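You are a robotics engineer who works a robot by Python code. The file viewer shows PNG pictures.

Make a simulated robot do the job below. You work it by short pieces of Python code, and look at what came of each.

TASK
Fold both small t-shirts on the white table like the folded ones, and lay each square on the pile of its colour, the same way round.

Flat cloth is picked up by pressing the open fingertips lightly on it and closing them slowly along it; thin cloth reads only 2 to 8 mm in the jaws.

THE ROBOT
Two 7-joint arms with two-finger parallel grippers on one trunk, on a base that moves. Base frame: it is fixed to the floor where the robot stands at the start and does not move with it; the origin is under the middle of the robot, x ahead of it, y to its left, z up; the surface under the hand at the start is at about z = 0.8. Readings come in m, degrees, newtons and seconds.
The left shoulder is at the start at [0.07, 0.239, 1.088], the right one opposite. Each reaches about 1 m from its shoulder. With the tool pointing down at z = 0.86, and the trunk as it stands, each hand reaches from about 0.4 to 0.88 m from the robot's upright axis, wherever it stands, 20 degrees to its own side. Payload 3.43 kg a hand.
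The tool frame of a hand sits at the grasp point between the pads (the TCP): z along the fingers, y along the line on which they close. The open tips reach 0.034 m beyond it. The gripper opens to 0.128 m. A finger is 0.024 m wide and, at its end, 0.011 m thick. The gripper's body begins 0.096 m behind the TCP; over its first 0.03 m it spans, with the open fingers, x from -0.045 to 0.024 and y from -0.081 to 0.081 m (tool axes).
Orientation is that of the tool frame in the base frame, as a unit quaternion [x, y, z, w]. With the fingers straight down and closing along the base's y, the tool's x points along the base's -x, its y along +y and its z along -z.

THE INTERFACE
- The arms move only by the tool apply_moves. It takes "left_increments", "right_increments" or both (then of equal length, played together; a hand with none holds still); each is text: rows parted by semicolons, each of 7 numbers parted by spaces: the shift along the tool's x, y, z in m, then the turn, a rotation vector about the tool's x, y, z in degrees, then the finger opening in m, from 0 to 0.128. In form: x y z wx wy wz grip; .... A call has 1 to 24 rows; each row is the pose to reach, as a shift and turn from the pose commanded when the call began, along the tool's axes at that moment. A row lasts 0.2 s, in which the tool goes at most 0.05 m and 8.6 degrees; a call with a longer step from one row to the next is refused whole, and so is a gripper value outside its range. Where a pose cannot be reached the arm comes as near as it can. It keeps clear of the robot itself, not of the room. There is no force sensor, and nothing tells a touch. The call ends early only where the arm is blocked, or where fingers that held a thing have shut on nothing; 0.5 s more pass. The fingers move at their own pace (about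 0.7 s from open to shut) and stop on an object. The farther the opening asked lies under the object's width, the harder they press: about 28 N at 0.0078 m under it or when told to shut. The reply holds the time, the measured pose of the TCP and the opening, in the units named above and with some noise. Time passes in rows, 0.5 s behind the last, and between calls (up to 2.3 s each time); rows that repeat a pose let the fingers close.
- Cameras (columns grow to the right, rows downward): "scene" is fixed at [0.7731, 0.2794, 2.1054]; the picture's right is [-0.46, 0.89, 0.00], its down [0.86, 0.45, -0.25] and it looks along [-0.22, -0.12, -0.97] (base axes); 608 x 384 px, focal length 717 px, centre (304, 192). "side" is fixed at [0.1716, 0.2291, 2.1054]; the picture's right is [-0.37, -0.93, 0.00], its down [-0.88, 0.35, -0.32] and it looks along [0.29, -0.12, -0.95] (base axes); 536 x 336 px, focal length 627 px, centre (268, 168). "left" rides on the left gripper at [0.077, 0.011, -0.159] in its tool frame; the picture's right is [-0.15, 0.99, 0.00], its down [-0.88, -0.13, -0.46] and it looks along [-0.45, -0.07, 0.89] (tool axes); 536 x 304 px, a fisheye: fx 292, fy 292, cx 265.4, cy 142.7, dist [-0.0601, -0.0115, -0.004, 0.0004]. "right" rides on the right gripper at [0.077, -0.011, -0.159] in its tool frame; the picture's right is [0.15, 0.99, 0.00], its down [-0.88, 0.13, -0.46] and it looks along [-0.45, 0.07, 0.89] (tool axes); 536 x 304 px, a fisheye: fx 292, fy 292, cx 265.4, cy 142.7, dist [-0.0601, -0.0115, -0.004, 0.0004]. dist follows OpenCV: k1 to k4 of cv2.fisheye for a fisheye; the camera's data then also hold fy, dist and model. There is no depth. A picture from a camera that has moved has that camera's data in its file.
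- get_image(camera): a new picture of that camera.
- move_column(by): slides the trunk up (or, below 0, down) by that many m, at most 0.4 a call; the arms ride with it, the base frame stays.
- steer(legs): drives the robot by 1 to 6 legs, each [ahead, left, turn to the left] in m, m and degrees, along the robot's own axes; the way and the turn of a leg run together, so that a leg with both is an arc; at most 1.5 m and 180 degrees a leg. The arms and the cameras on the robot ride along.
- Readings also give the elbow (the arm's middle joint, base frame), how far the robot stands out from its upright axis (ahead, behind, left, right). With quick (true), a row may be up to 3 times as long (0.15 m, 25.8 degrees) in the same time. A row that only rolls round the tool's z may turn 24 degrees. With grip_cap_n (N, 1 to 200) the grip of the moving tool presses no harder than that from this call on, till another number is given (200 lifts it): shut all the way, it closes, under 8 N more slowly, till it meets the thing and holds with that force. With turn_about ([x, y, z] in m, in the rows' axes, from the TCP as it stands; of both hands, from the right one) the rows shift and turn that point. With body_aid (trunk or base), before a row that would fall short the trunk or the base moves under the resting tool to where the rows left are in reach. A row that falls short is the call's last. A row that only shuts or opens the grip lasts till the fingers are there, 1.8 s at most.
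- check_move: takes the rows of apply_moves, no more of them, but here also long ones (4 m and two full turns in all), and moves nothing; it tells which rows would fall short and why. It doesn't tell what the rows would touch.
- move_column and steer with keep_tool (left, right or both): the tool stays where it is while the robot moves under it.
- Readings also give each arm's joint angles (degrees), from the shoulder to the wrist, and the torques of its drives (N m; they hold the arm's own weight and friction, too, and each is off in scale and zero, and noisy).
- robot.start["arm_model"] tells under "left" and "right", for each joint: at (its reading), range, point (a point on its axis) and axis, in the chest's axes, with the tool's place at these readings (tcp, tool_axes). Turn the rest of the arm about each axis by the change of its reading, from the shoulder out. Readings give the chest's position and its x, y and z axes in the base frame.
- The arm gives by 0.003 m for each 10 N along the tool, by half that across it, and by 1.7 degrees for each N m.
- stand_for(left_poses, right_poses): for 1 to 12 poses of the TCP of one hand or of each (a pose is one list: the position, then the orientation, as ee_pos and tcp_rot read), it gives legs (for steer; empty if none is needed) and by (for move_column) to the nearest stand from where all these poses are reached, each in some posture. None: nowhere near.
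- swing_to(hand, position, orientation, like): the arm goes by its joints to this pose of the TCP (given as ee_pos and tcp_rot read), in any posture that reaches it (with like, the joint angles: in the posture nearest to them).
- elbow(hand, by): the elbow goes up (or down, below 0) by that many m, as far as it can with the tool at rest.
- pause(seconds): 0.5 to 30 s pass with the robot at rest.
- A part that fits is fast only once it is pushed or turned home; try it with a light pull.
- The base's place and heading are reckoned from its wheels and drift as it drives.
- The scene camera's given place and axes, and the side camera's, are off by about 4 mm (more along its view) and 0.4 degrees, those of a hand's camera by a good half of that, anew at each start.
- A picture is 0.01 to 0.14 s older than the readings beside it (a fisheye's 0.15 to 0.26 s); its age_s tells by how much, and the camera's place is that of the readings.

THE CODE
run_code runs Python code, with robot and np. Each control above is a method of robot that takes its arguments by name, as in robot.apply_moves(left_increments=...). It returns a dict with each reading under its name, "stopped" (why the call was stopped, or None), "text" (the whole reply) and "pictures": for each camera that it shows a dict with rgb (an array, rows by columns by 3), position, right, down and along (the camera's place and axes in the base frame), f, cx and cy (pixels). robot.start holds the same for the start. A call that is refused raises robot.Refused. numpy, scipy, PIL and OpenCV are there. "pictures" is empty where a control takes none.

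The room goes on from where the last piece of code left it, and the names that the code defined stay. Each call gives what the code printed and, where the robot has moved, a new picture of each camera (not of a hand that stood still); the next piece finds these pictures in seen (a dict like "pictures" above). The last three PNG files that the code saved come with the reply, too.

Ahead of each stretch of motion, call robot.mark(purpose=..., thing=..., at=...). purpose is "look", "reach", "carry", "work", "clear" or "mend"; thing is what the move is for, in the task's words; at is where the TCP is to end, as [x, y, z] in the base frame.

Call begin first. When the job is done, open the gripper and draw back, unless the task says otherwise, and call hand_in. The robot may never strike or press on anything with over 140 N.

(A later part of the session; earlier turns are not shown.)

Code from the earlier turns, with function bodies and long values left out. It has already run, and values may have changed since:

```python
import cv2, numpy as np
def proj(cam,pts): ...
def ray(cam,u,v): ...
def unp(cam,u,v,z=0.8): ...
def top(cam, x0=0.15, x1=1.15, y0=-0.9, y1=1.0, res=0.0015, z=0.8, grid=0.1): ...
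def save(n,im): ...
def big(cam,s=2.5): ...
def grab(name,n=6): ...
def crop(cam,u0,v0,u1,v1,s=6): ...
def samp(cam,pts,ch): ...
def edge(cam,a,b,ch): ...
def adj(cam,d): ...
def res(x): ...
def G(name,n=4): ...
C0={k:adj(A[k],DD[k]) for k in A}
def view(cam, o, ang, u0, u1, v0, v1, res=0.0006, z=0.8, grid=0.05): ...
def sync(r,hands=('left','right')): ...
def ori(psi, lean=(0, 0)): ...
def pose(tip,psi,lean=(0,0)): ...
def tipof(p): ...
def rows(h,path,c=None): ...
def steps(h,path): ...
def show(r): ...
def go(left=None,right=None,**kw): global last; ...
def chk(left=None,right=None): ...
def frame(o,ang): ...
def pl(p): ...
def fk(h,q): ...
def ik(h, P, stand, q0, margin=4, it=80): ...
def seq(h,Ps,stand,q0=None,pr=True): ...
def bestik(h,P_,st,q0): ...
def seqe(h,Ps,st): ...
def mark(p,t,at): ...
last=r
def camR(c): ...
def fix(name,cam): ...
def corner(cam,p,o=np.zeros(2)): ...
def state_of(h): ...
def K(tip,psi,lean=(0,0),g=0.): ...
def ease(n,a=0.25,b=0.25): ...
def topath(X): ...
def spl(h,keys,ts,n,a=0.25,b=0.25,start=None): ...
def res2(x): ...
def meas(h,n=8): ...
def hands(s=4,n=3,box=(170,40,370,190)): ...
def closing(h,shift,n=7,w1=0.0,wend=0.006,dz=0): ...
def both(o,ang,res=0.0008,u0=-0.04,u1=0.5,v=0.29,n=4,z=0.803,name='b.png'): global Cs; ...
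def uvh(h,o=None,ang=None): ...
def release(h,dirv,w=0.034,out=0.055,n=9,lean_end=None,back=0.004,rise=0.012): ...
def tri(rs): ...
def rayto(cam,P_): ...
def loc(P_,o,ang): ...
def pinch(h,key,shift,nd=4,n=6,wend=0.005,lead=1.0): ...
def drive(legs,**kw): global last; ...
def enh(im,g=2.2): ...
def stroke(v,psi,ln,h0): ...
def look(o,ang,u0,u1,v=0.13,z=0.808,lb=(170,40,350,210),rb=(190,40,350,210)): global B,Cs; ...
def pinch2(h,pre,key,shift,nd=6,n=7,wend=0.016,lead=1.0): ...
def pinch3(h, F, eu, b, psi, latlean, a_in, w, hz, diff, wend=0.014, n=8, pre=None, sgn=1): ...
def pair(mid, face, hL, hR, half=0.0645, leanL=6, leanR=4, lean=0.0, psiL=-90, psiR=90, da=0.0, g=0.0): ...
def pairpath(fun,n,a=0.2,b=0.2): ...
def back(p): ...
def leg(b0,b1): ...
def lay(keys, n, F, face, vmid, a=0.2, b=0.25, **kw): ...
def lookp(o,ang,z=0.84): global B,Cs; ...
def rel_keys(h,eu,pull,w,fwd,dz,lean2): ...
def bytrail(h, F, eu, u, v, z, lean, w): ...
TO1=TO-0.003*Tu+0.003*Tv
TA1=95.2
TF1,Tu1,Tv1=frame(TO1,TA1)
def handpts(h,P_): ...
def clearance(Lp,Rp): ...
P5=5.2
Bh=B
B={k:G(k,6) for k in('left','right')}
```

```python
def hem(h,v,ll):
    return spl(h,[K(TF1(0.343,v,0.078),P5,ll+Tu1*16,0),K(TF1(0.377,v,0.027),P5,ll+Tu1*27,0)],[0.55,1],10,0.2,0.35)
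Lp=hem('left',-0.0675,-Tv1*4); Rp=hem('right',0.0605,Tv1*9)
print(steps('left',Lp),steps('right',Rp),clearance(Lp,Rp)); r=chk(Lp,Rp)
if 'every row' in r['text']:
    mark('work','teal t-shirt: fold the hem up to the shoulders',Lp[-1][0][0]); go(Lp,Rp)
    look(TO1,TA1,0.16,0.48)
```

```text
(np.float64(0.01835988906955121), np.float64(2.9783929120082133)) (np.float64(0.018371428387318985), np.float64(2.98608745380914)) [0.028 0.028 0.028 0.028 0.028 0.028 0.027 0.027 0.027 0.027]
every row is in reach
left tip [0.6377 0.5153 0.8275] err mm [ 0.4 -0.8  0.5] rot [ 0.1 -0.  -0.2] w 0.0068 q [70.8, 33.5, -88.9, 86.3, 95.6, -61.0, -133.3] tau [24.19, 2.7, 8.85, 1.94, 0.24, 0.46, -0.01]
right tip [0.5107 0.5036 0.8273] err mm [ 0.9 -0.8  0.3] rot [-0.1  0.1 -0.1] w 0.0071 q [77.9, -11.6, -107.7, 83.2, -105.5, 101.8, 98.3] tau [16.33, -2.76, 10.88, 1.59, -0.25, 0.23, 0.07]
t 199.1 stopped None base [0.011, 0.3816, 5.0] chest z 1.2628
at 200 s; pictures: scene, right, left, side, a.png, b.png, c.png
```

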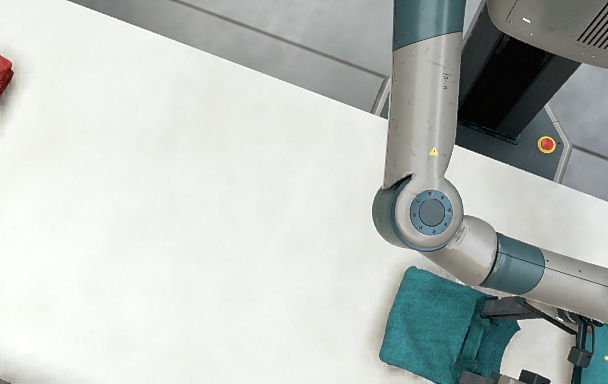

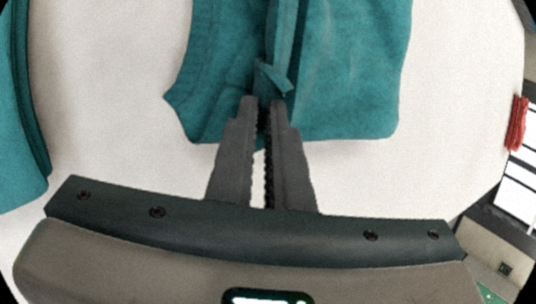

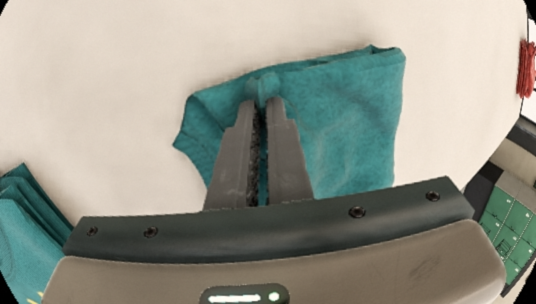

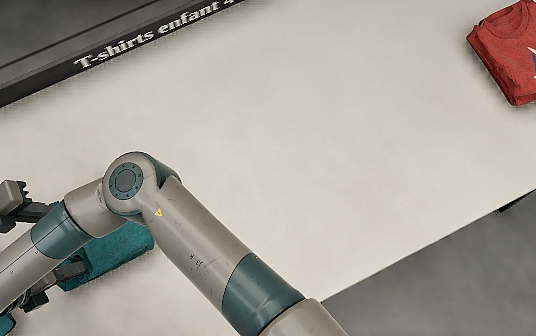

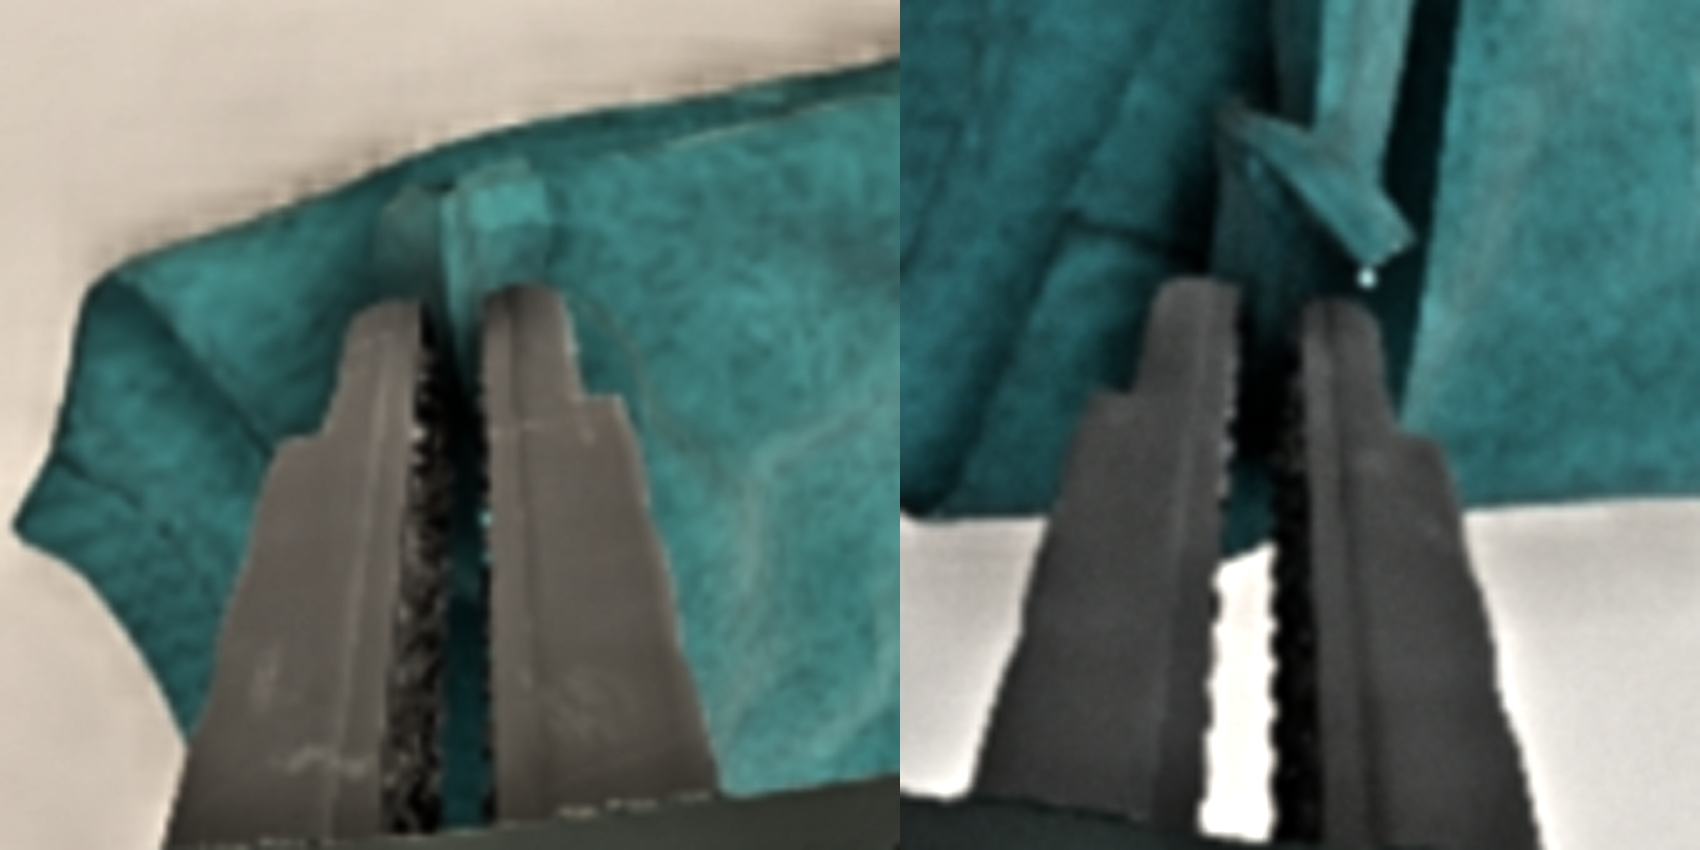

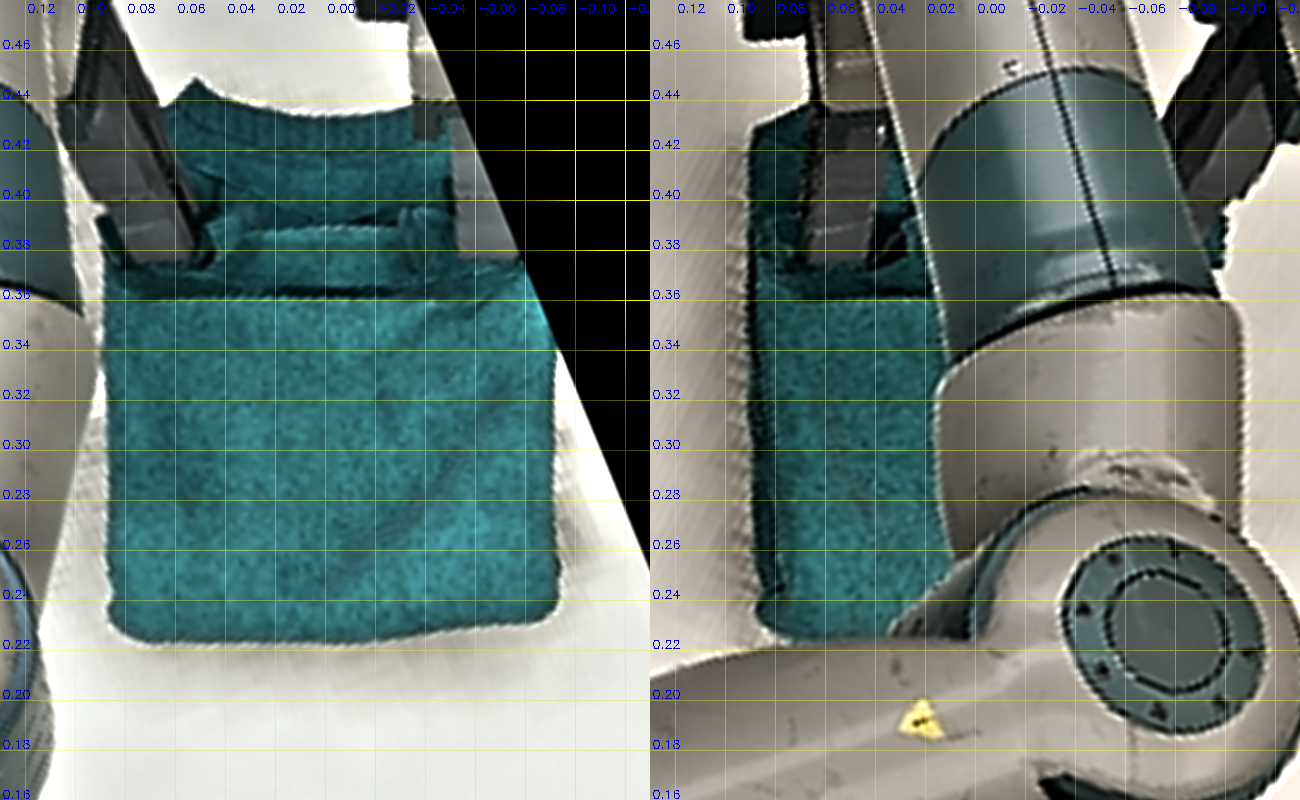

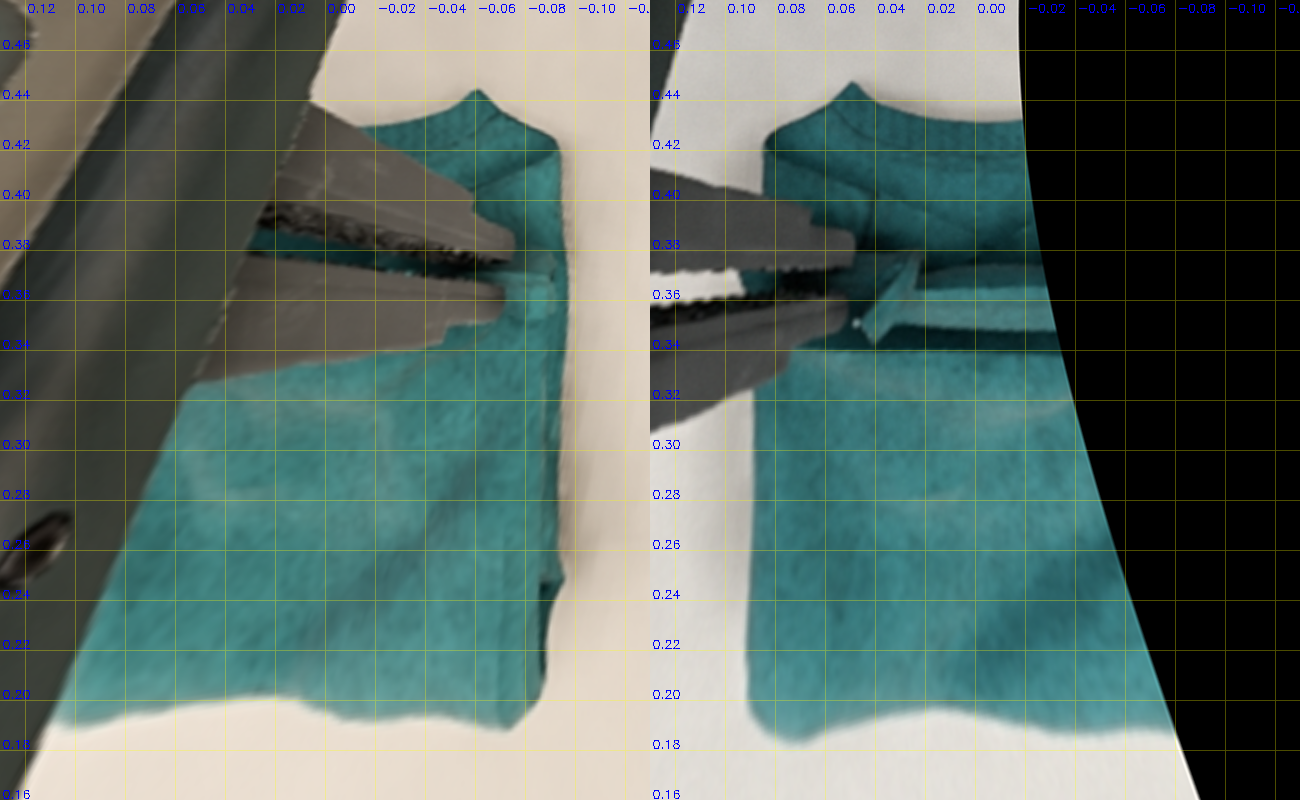

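```python
def opn(h,v):
    return spl(h,[bytrail(h,TF1,Tu1,0.377,v,0.831,13,0.03),bytrail(h,TF1,Tu1,0.382,v,0.831,0,0.058)],[0.5,1],7,0.2,0.3)
Lp=opn('left',-0.068); Rp=opn('right',0.0605)
print(steps('left',Lp),steps('right',Rp),clearance(Lp,Rp)); r=chk(Lp,Rp)
if 'every row' in r['text']:
    mark('work','teal t-shirt: let the hem unroll onto the shoulders',Lp[-1][0][0]); go(Lp,Rp)
    look(TO1,TA1,0.16,0.48)
```

```text
(np.float64(0.00424406682806724), np.float64(4.876962822990453)) (np.float64(0.0042503993308073565), np.float64(4.872959004902812)) [0.027 0.028 0.028 0.029 0.029 0.029 0.029]
every row is in reach
left tip [0.6347 0.5494 0.8313] err mm [-0.2 -0.6  0.3] rot [-0.  -0.1 -0. ] w 0.0585 q [81.1, 24.4, -100.7, 85.7, 86.1, -76.9, -117.7] tau [25.17, 0.19, 8.79, 0.78, -0.03, -0.09, -0.07]
right tip [0.5068 0.5375 0.8308] err mm [ 0.1 -0.8 -0.2] rot [-0.1  0.2 -0.1] w 0.058 q [76.1, 1.7, -100.1, 99.8, -114.6, 83.9, 101.5] tau [16.21, -1.43, 12.36, 2.69, -0.15, -0.08, 0.02]
t 203.8 stopped None base [0.011, 0.3816, 5.0] chest z 1.2622
at 204 s; pictures: scene, right, left, side, a.png, b.png, c.png
```

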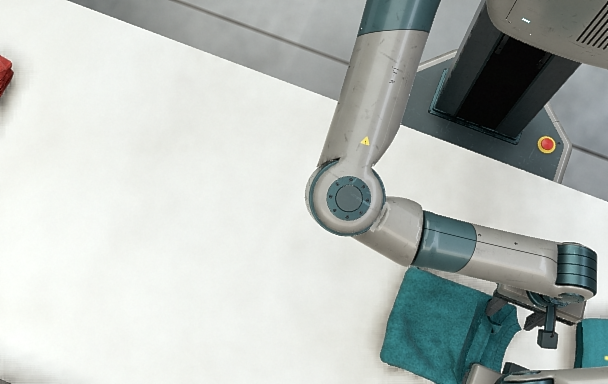

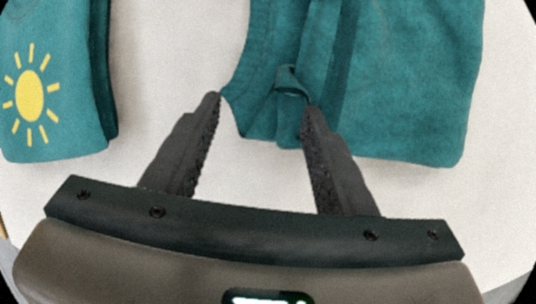

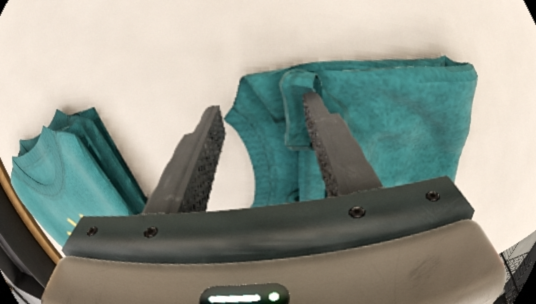

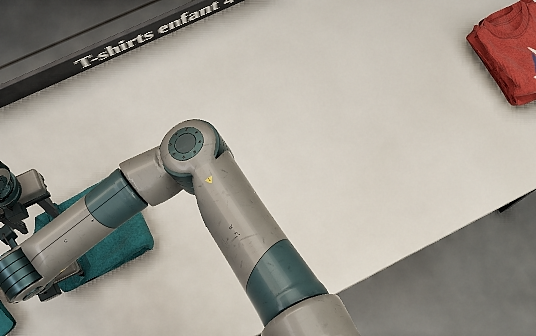

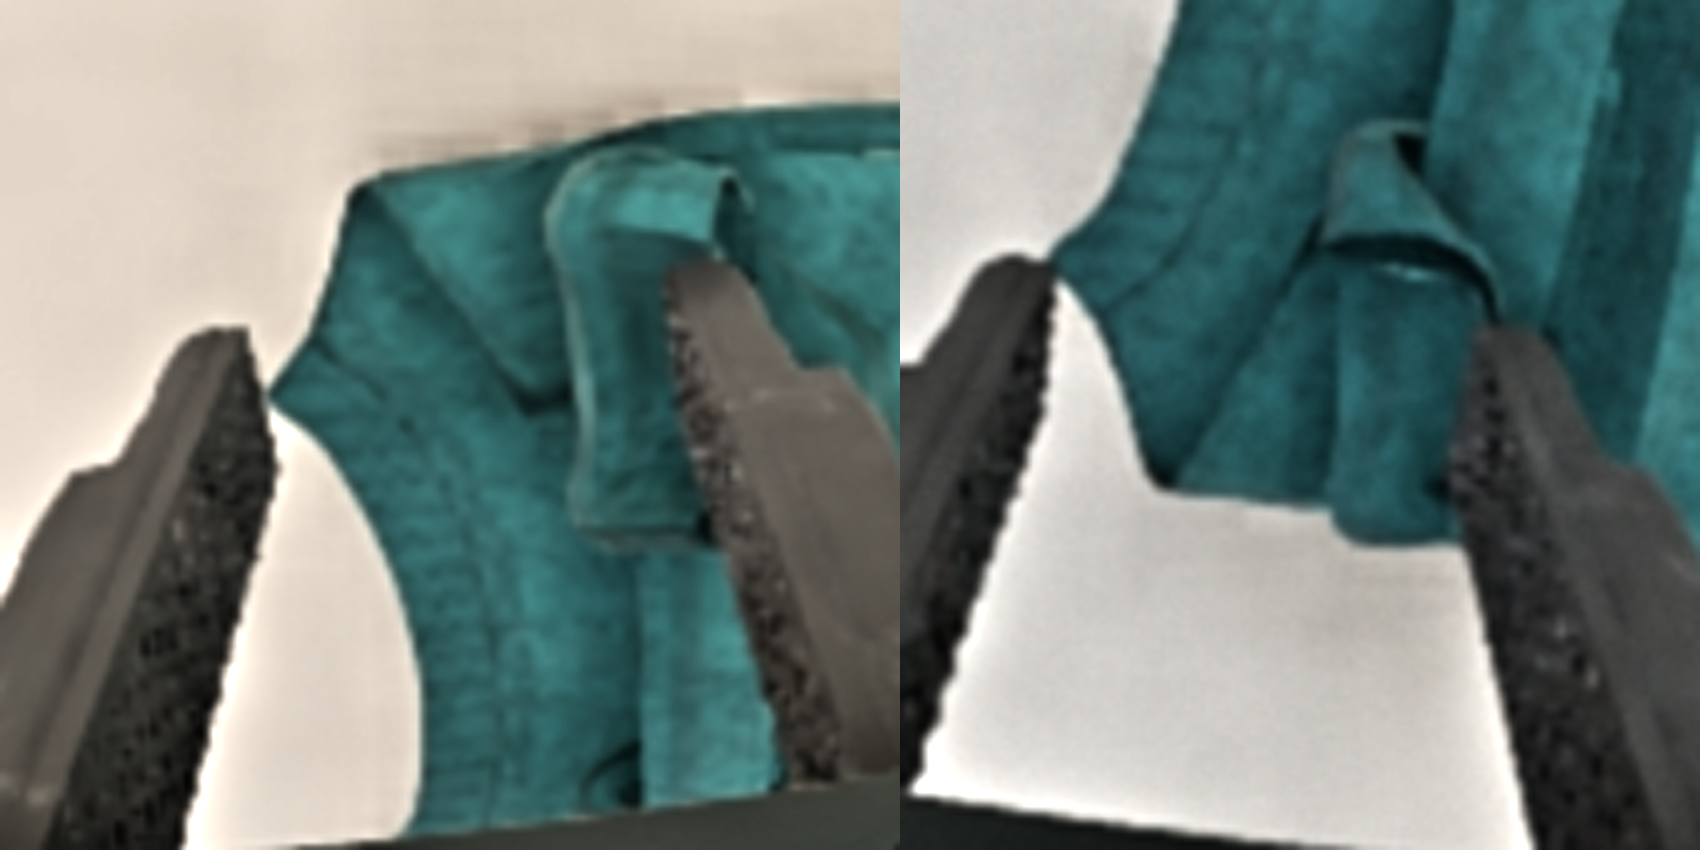

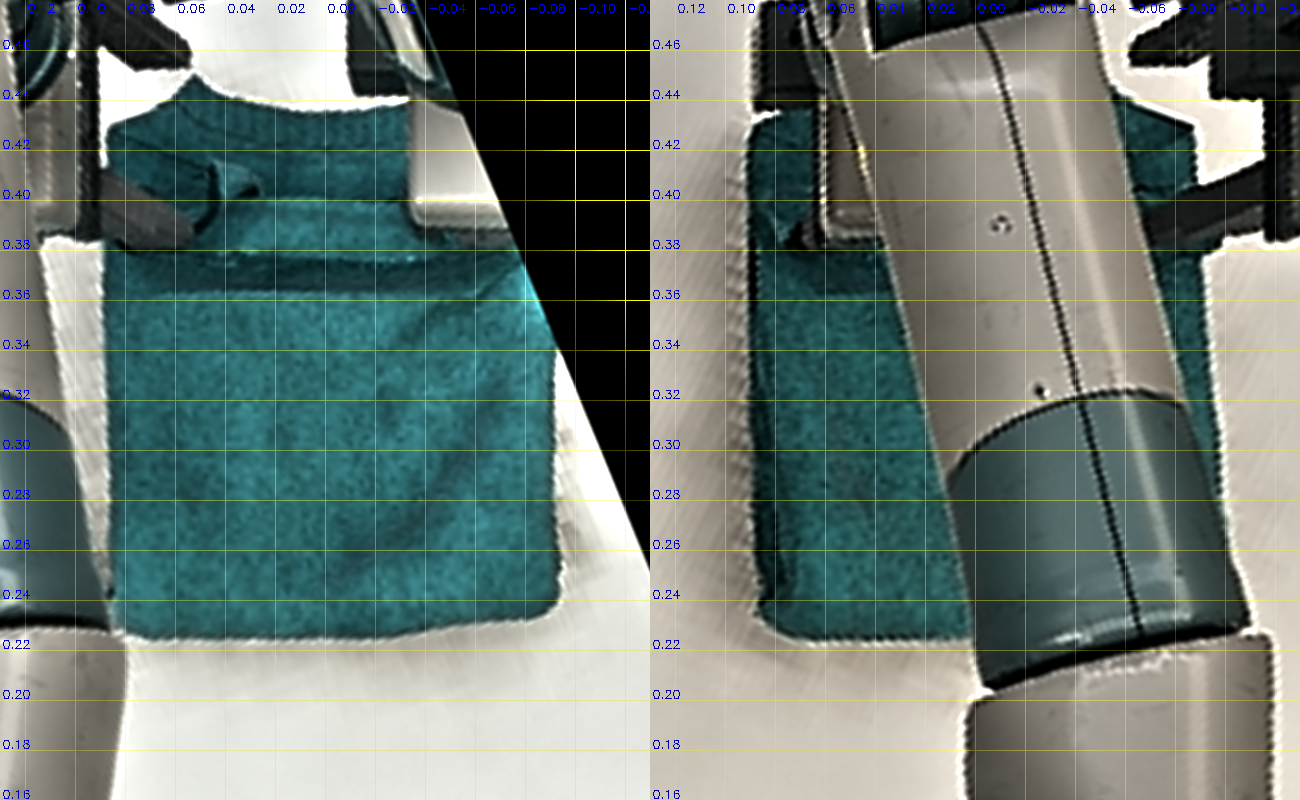

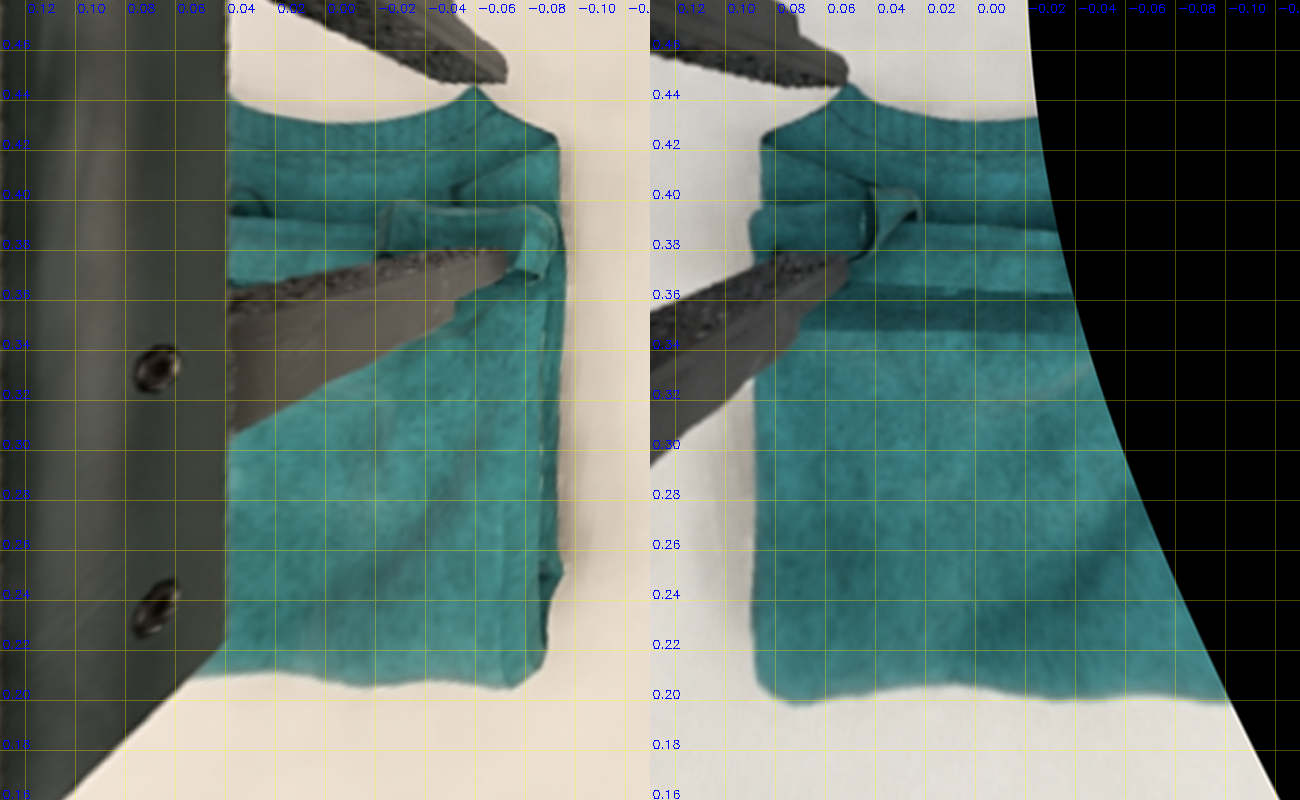

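```python
def swp(h,v):
    return spl(h,[bytrail(h,TF1,Tu1,0.403,v,0.8295,0,0.055),bytrail(h,TF1,Tu1,0.424,v,0.8265,0,0.05)],[0.5,1],7,0.2,0.3)
Lp=swp('left',-0.068); Rp=swp('right',0.0605)
print(steps('left',Lp),steps('right',Rp),clearance(Lp,Rp)); r=chk(Lp,Rp)
if 'every row' in r['text']:
    mark('work','teal t-shirt: roll the curled hem out flat',Lp[-1][0][0]); go(Lp,Rp)
    look(TO1,TA1,0.16,0.48,lb=(220,40,400,210),rb=(220,40,400,210))
```

```text
(np.float64(0.006788465178310922), np.float64(1.0118314654294946e-15)) (np.float64(0.006788465178311043), np.float64(1.6759106674242685e-15)) [0.029 0.029 0.029 0.029 0.029 0.029 0.029]
every row is in reach
left tip [0.631  0.5871 0.827 ] err mm [-0.3 -0.5  0.5] rot [-0.3  0.1 -0. ] w 0.0495 q [80.6, 28.6, -100.5, 86.9, 85.8, -76.5, -120.7] tau [25.94, 0.8, 8.86, 0.67, -0.05, -0.02, -0.05]
right tip [0.5038 0.5753 0.8266] err mm [ 0.4 -0.8  0.1] rot [-0.1  0.  -0.1] w 0.051 q [75.3, -3.3, -99.8, 94.1, -114.5, 84.0, 100.7] tau [16.76, -1.92, 12.1, 2.64, -0.23, -0.07, -0.03]
t 209.0 stopped None base [0.011, 0.3816, 5.0] chest z 1.2622
at 209 s; pictures: scene, right, left, side, a.png, b.png, c.png
```

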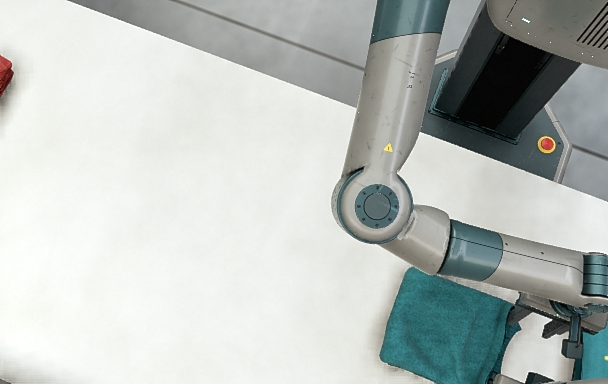

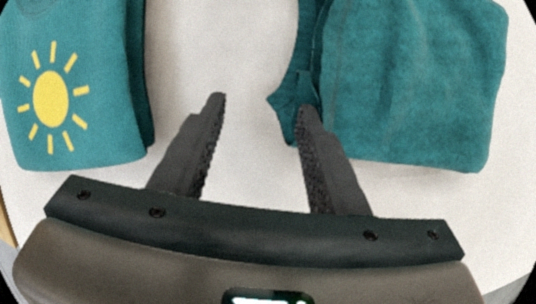

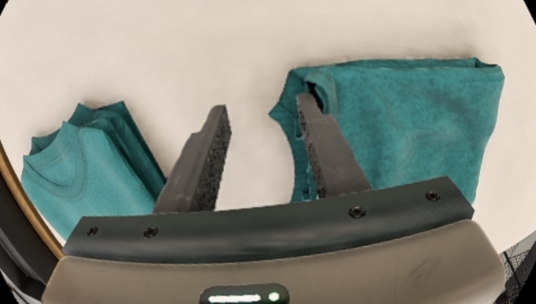

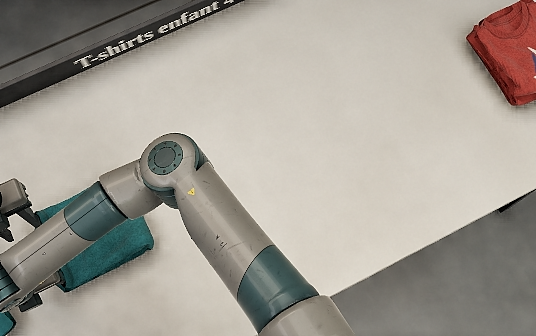

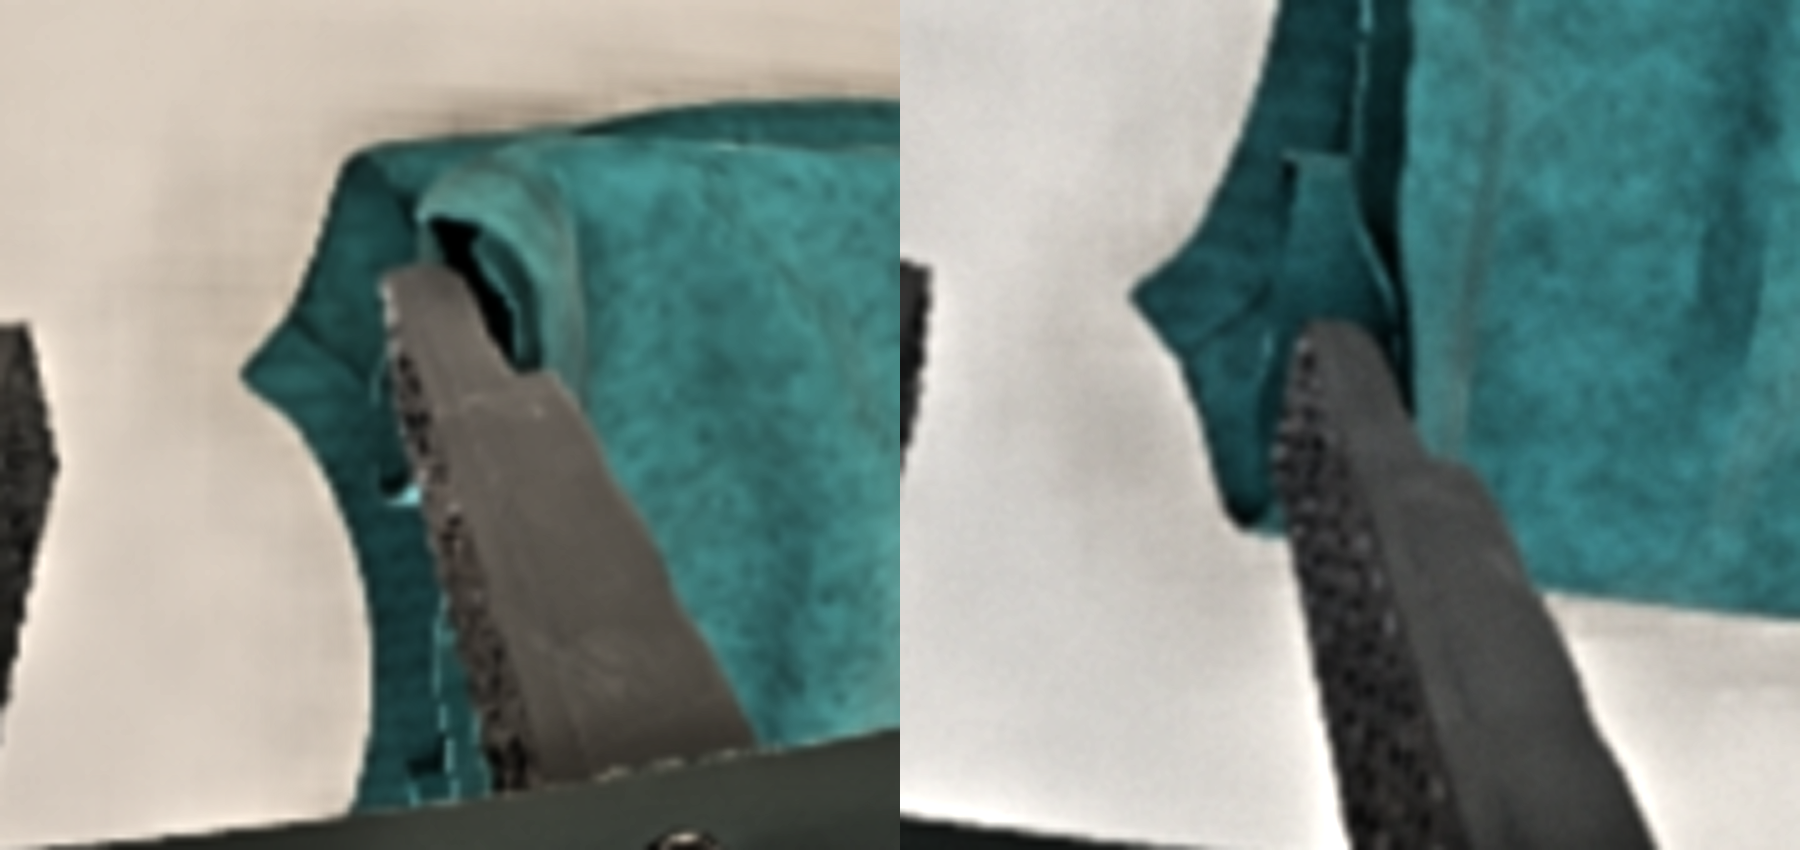

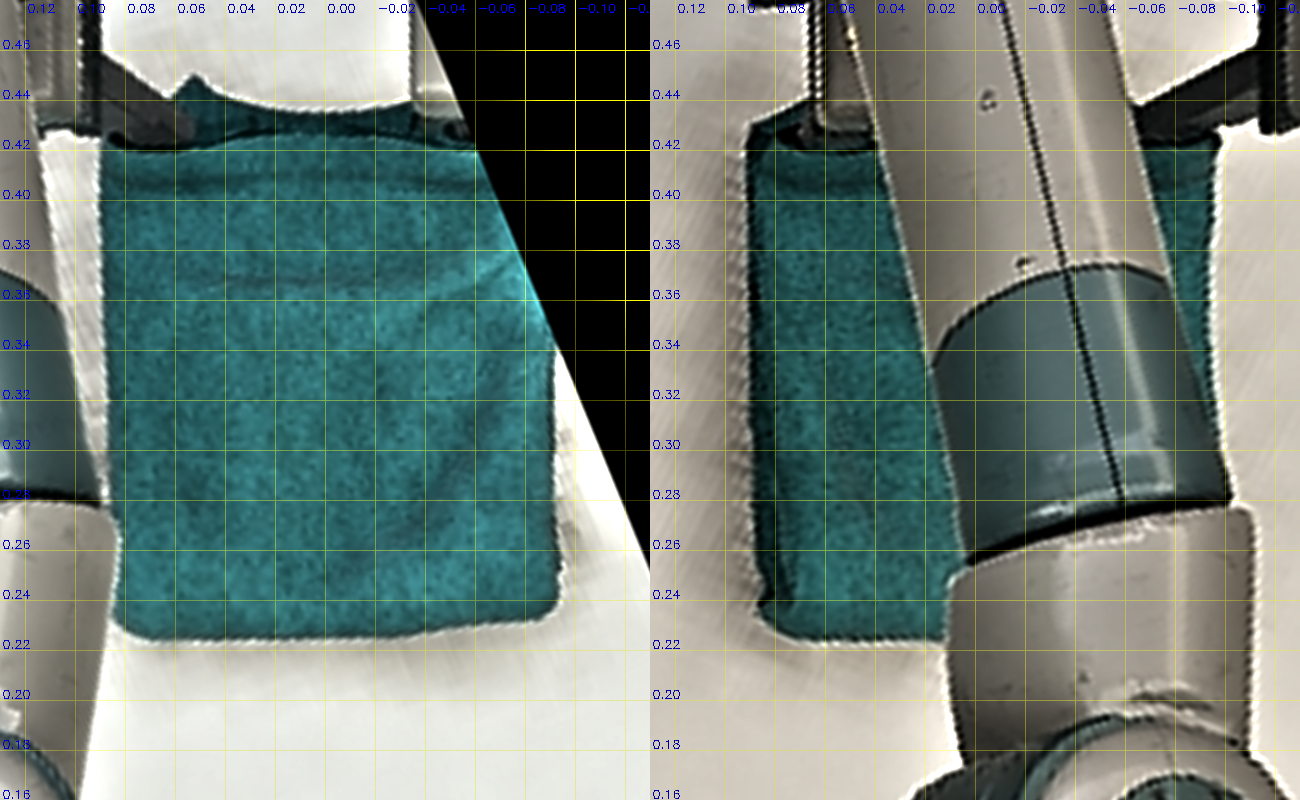

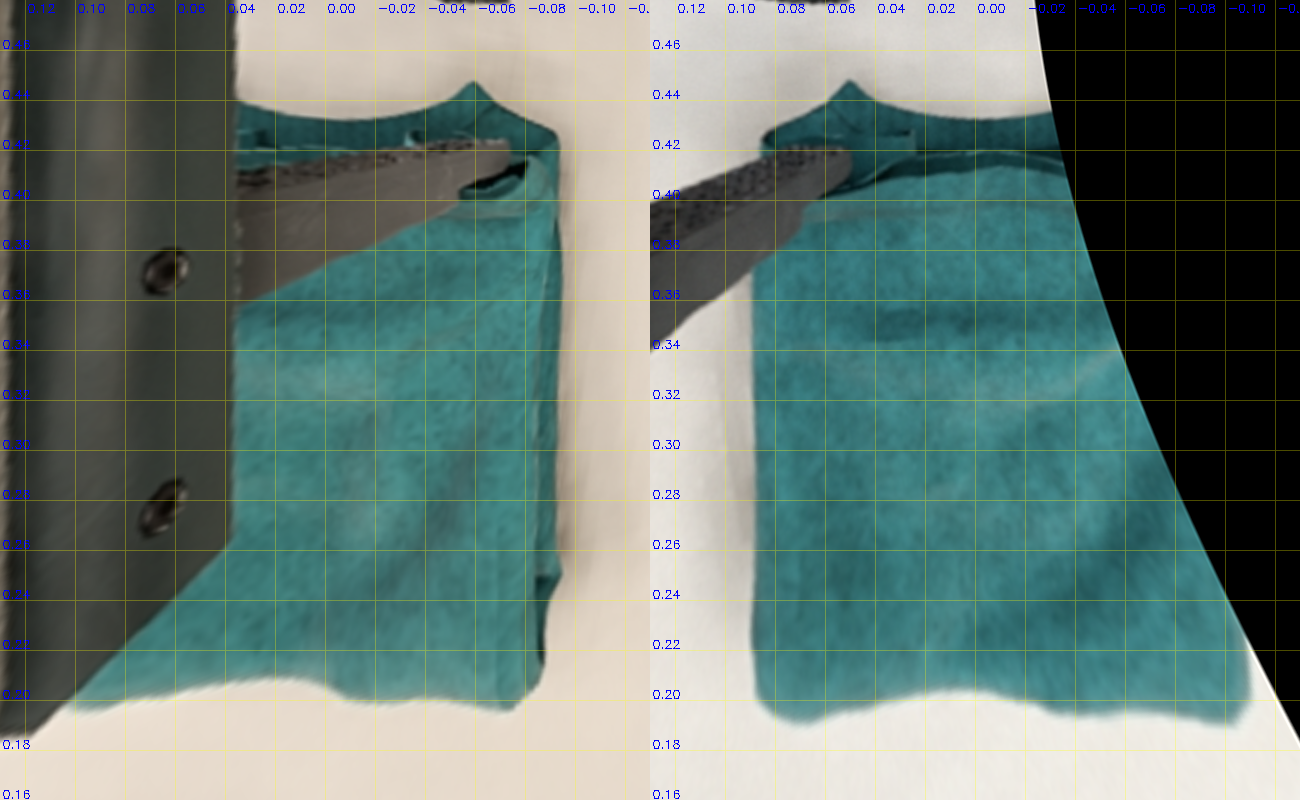

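```python
def hov(h,v):
    return spl(h,[bytrail(h,TF1,Tu1,0.439,v,0.832,0,0.05),bytrail(h,TF1,Tu1,0.432,v,0.853,0,0.05),bytrail(h,TF1,Tu1,0.383,v,0.851,0,0.05)],[0.28,0.55,1],9,0.15,0.3)
Lp=hov('left',-0.068); Rp=hov('right',0.0605)
print(steps('left',Lp),steps('right',Rp),clearance(Lp,Rp)); r=chk(Lp,Rp)
if 'every row' in r['text']:
    mark('reach','teal t-shirt: shoulder corners with the hem',Lp[-1][0][0]); go(Lp,Rp)
    look(TO1,TA1,0.16,0.48,lb=(180,40,360,210),rb=(180,40,360,210))
```

```text
(np.float64(0.015468676107237301), np.float64(1.5967046226101633e-15)) (np.float64(0.015468676107237301), np.float64(1.5933924330388383e-15)) [0.029 0.029 0.029 0.029 0.029 0.029 0.029 0.029 0.029]
every row is in reach
left tip [0.6353 0.5452 0.8517] err mm [ 0.3 -1.7  0.7] rot [-0.2  0.1 -0. ] w 0.0495 q [82.6, 24.5, -99.7, 86.5, 87.4, -78.5, -117.4] tau [25.02, 0.37, 9.25, 0.31, -0.02, 0.03, 0.01]
right tip [0.5074 0.5341 0.8515] err mm [ 0.3 -1.3  0.5] rot [ 0.1  0.  -0.1] w 0.051 q [78.0, 2.3, -99.1, 101.7, -112.9, 85.0, 102.0] tau [16.56, -1.15, 12.03, 2.74, -0.13, 0.03, 0.02]
t 213.9 stopped None base [0.011, 0.3816, 5.0] chest z 1.2618
at 214 s; pictures: scene, right, left, side, a.png, b.png, c.png
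```

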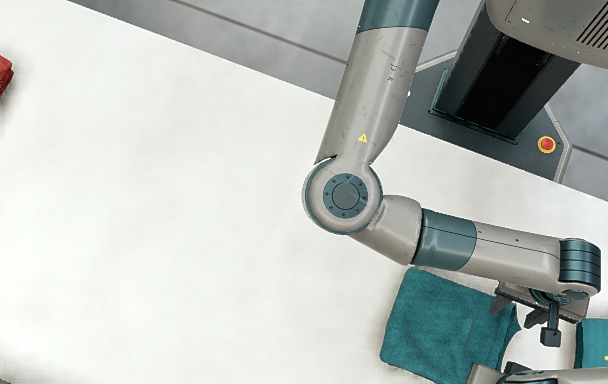

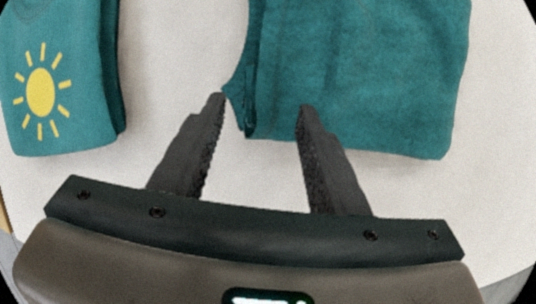

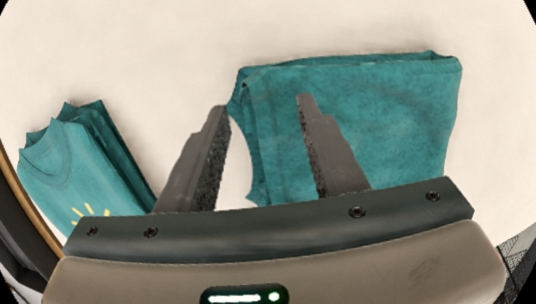

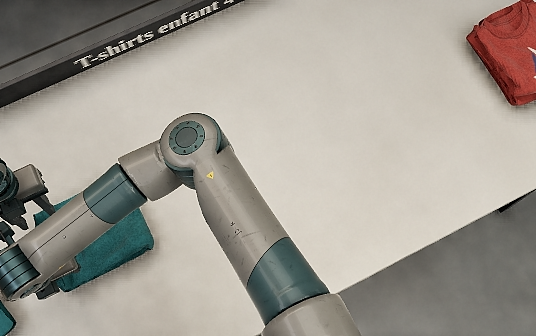

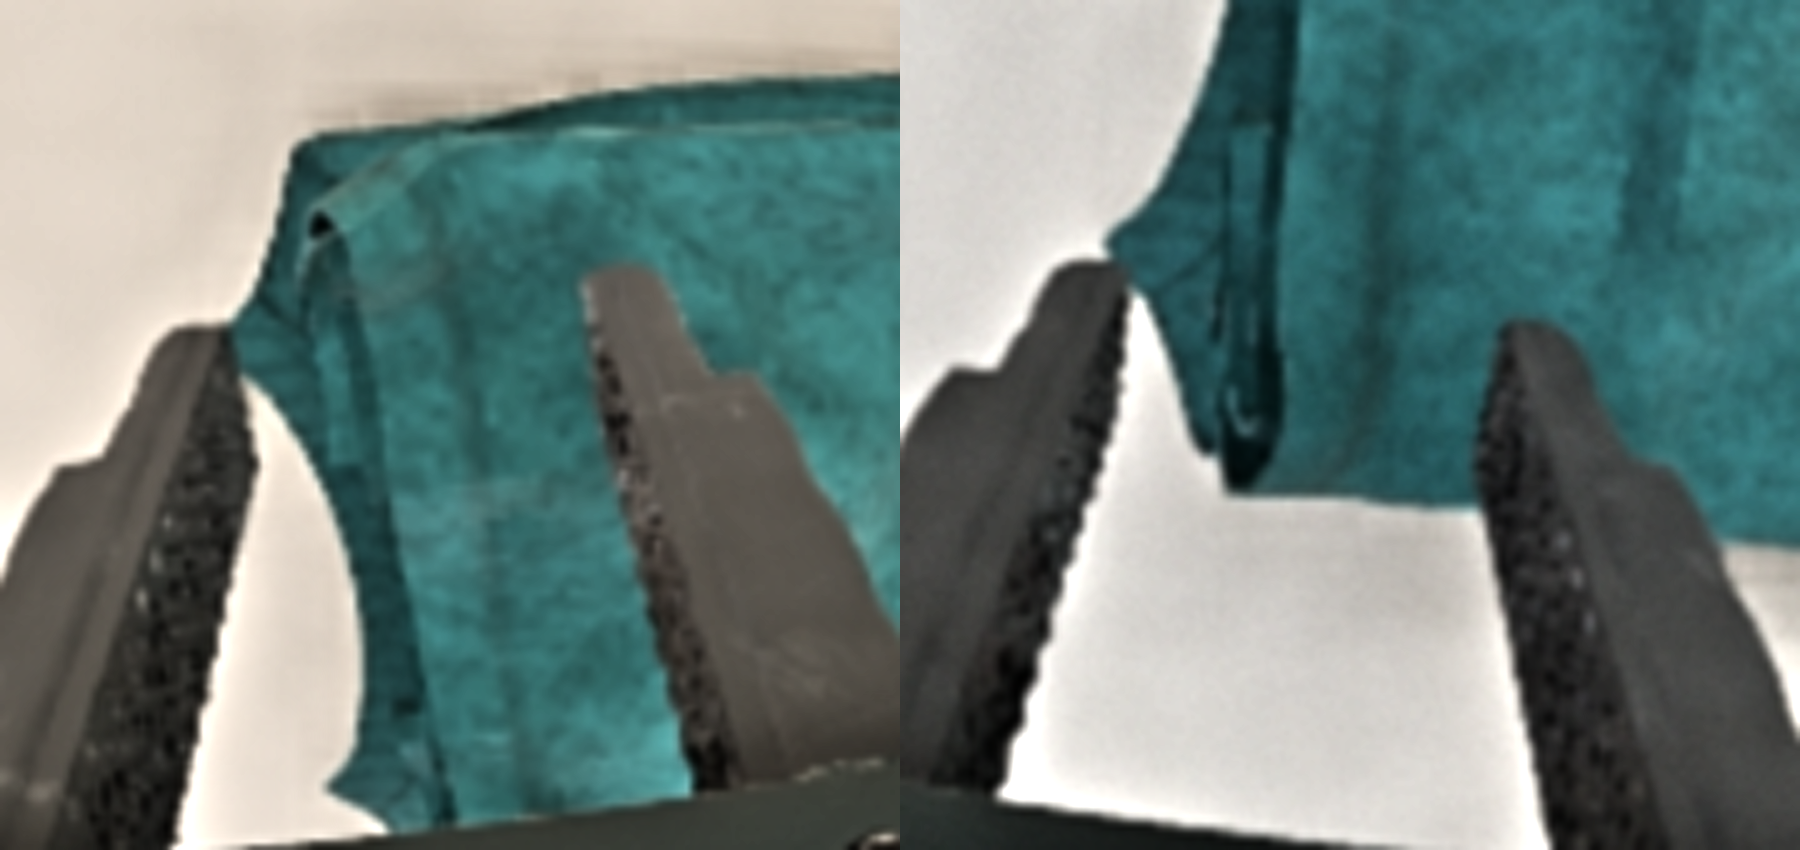

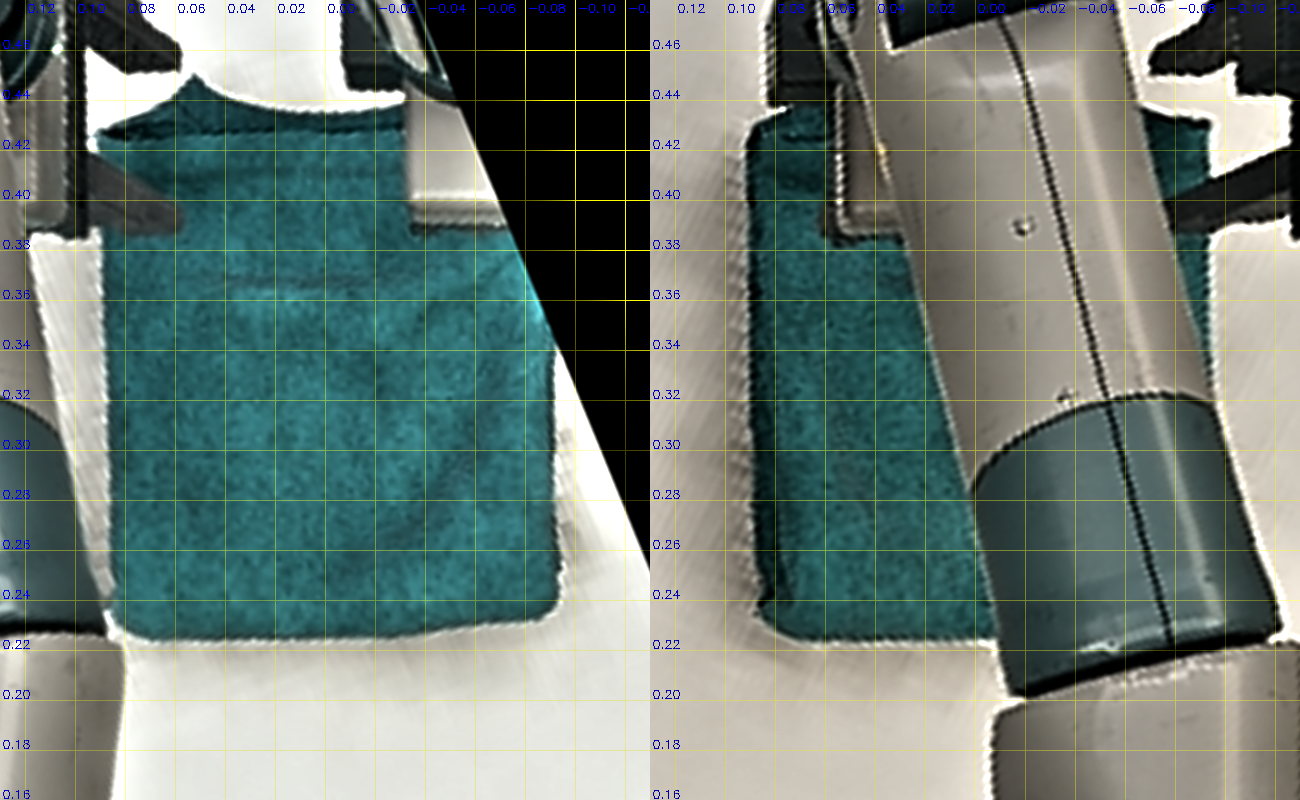

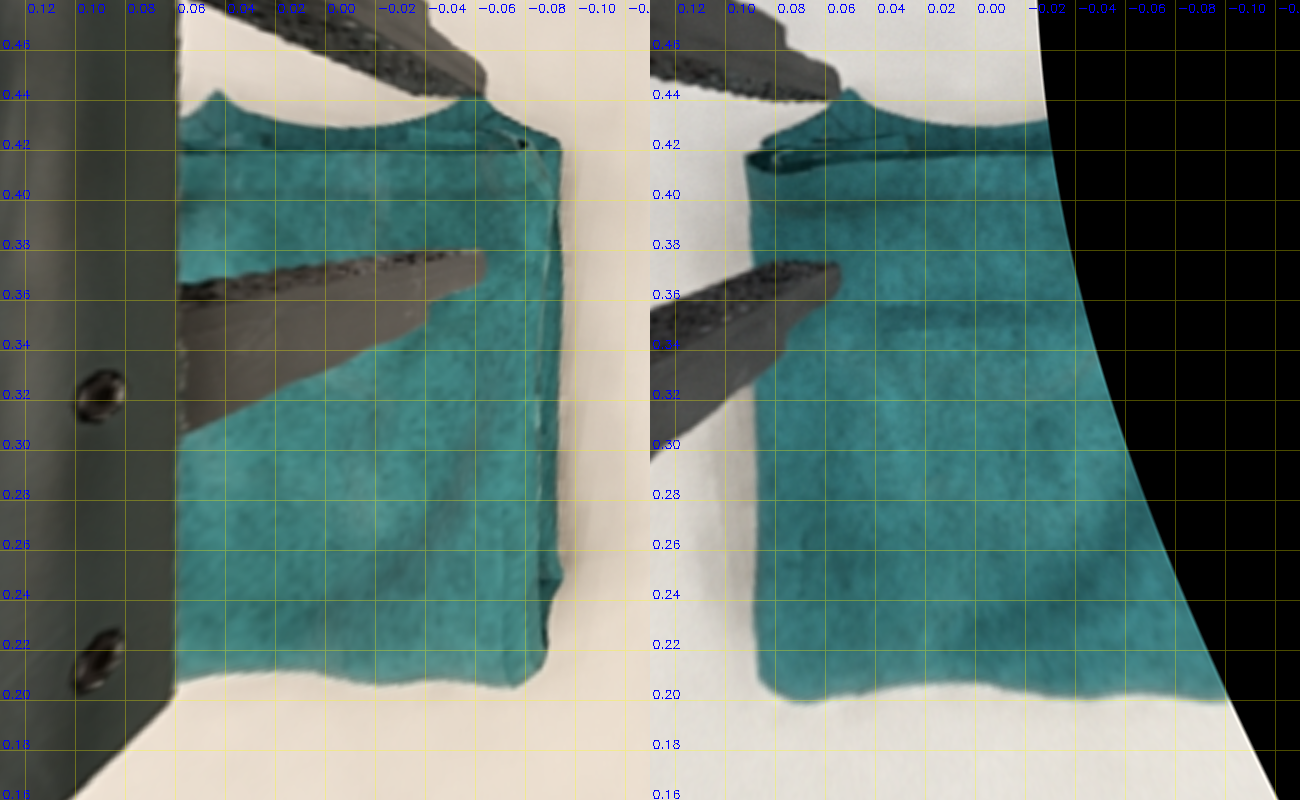

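```python
save('a.png',np.vstack([enh(view(B[k],TO1,TA1,0.385,0.46,-0.11,0.11,0.00015,z=0.802,grid=0.01),1.6) for k in B]))
save('b.png',np.vstack([enh(view(B[k],TO1,TA1,0.385,0.46,-0.11,0.11,0.00015,z=0.815,grid=0.01),1.6) for k in B]))
PO=np.array([0.517,0.778]); PA=19.
save('c.png',np.hstack([view(c,PO,PA,-0.15,0.15,-0.13,0.13,0.0004,z=0.828,grid=0.02) for c in(B['left'],B['right'])]))
print([(k,loc(np.array(B[k]['position']),TO1,TA1)) for k in B])
```

```text
[('left', array([ 0.3962, -0.1583,  0.2377])), ('right', array([0.4174, 0.0139, 0.255 ]))]
at 214 s; pictures: a.png, b.png, c.png
```

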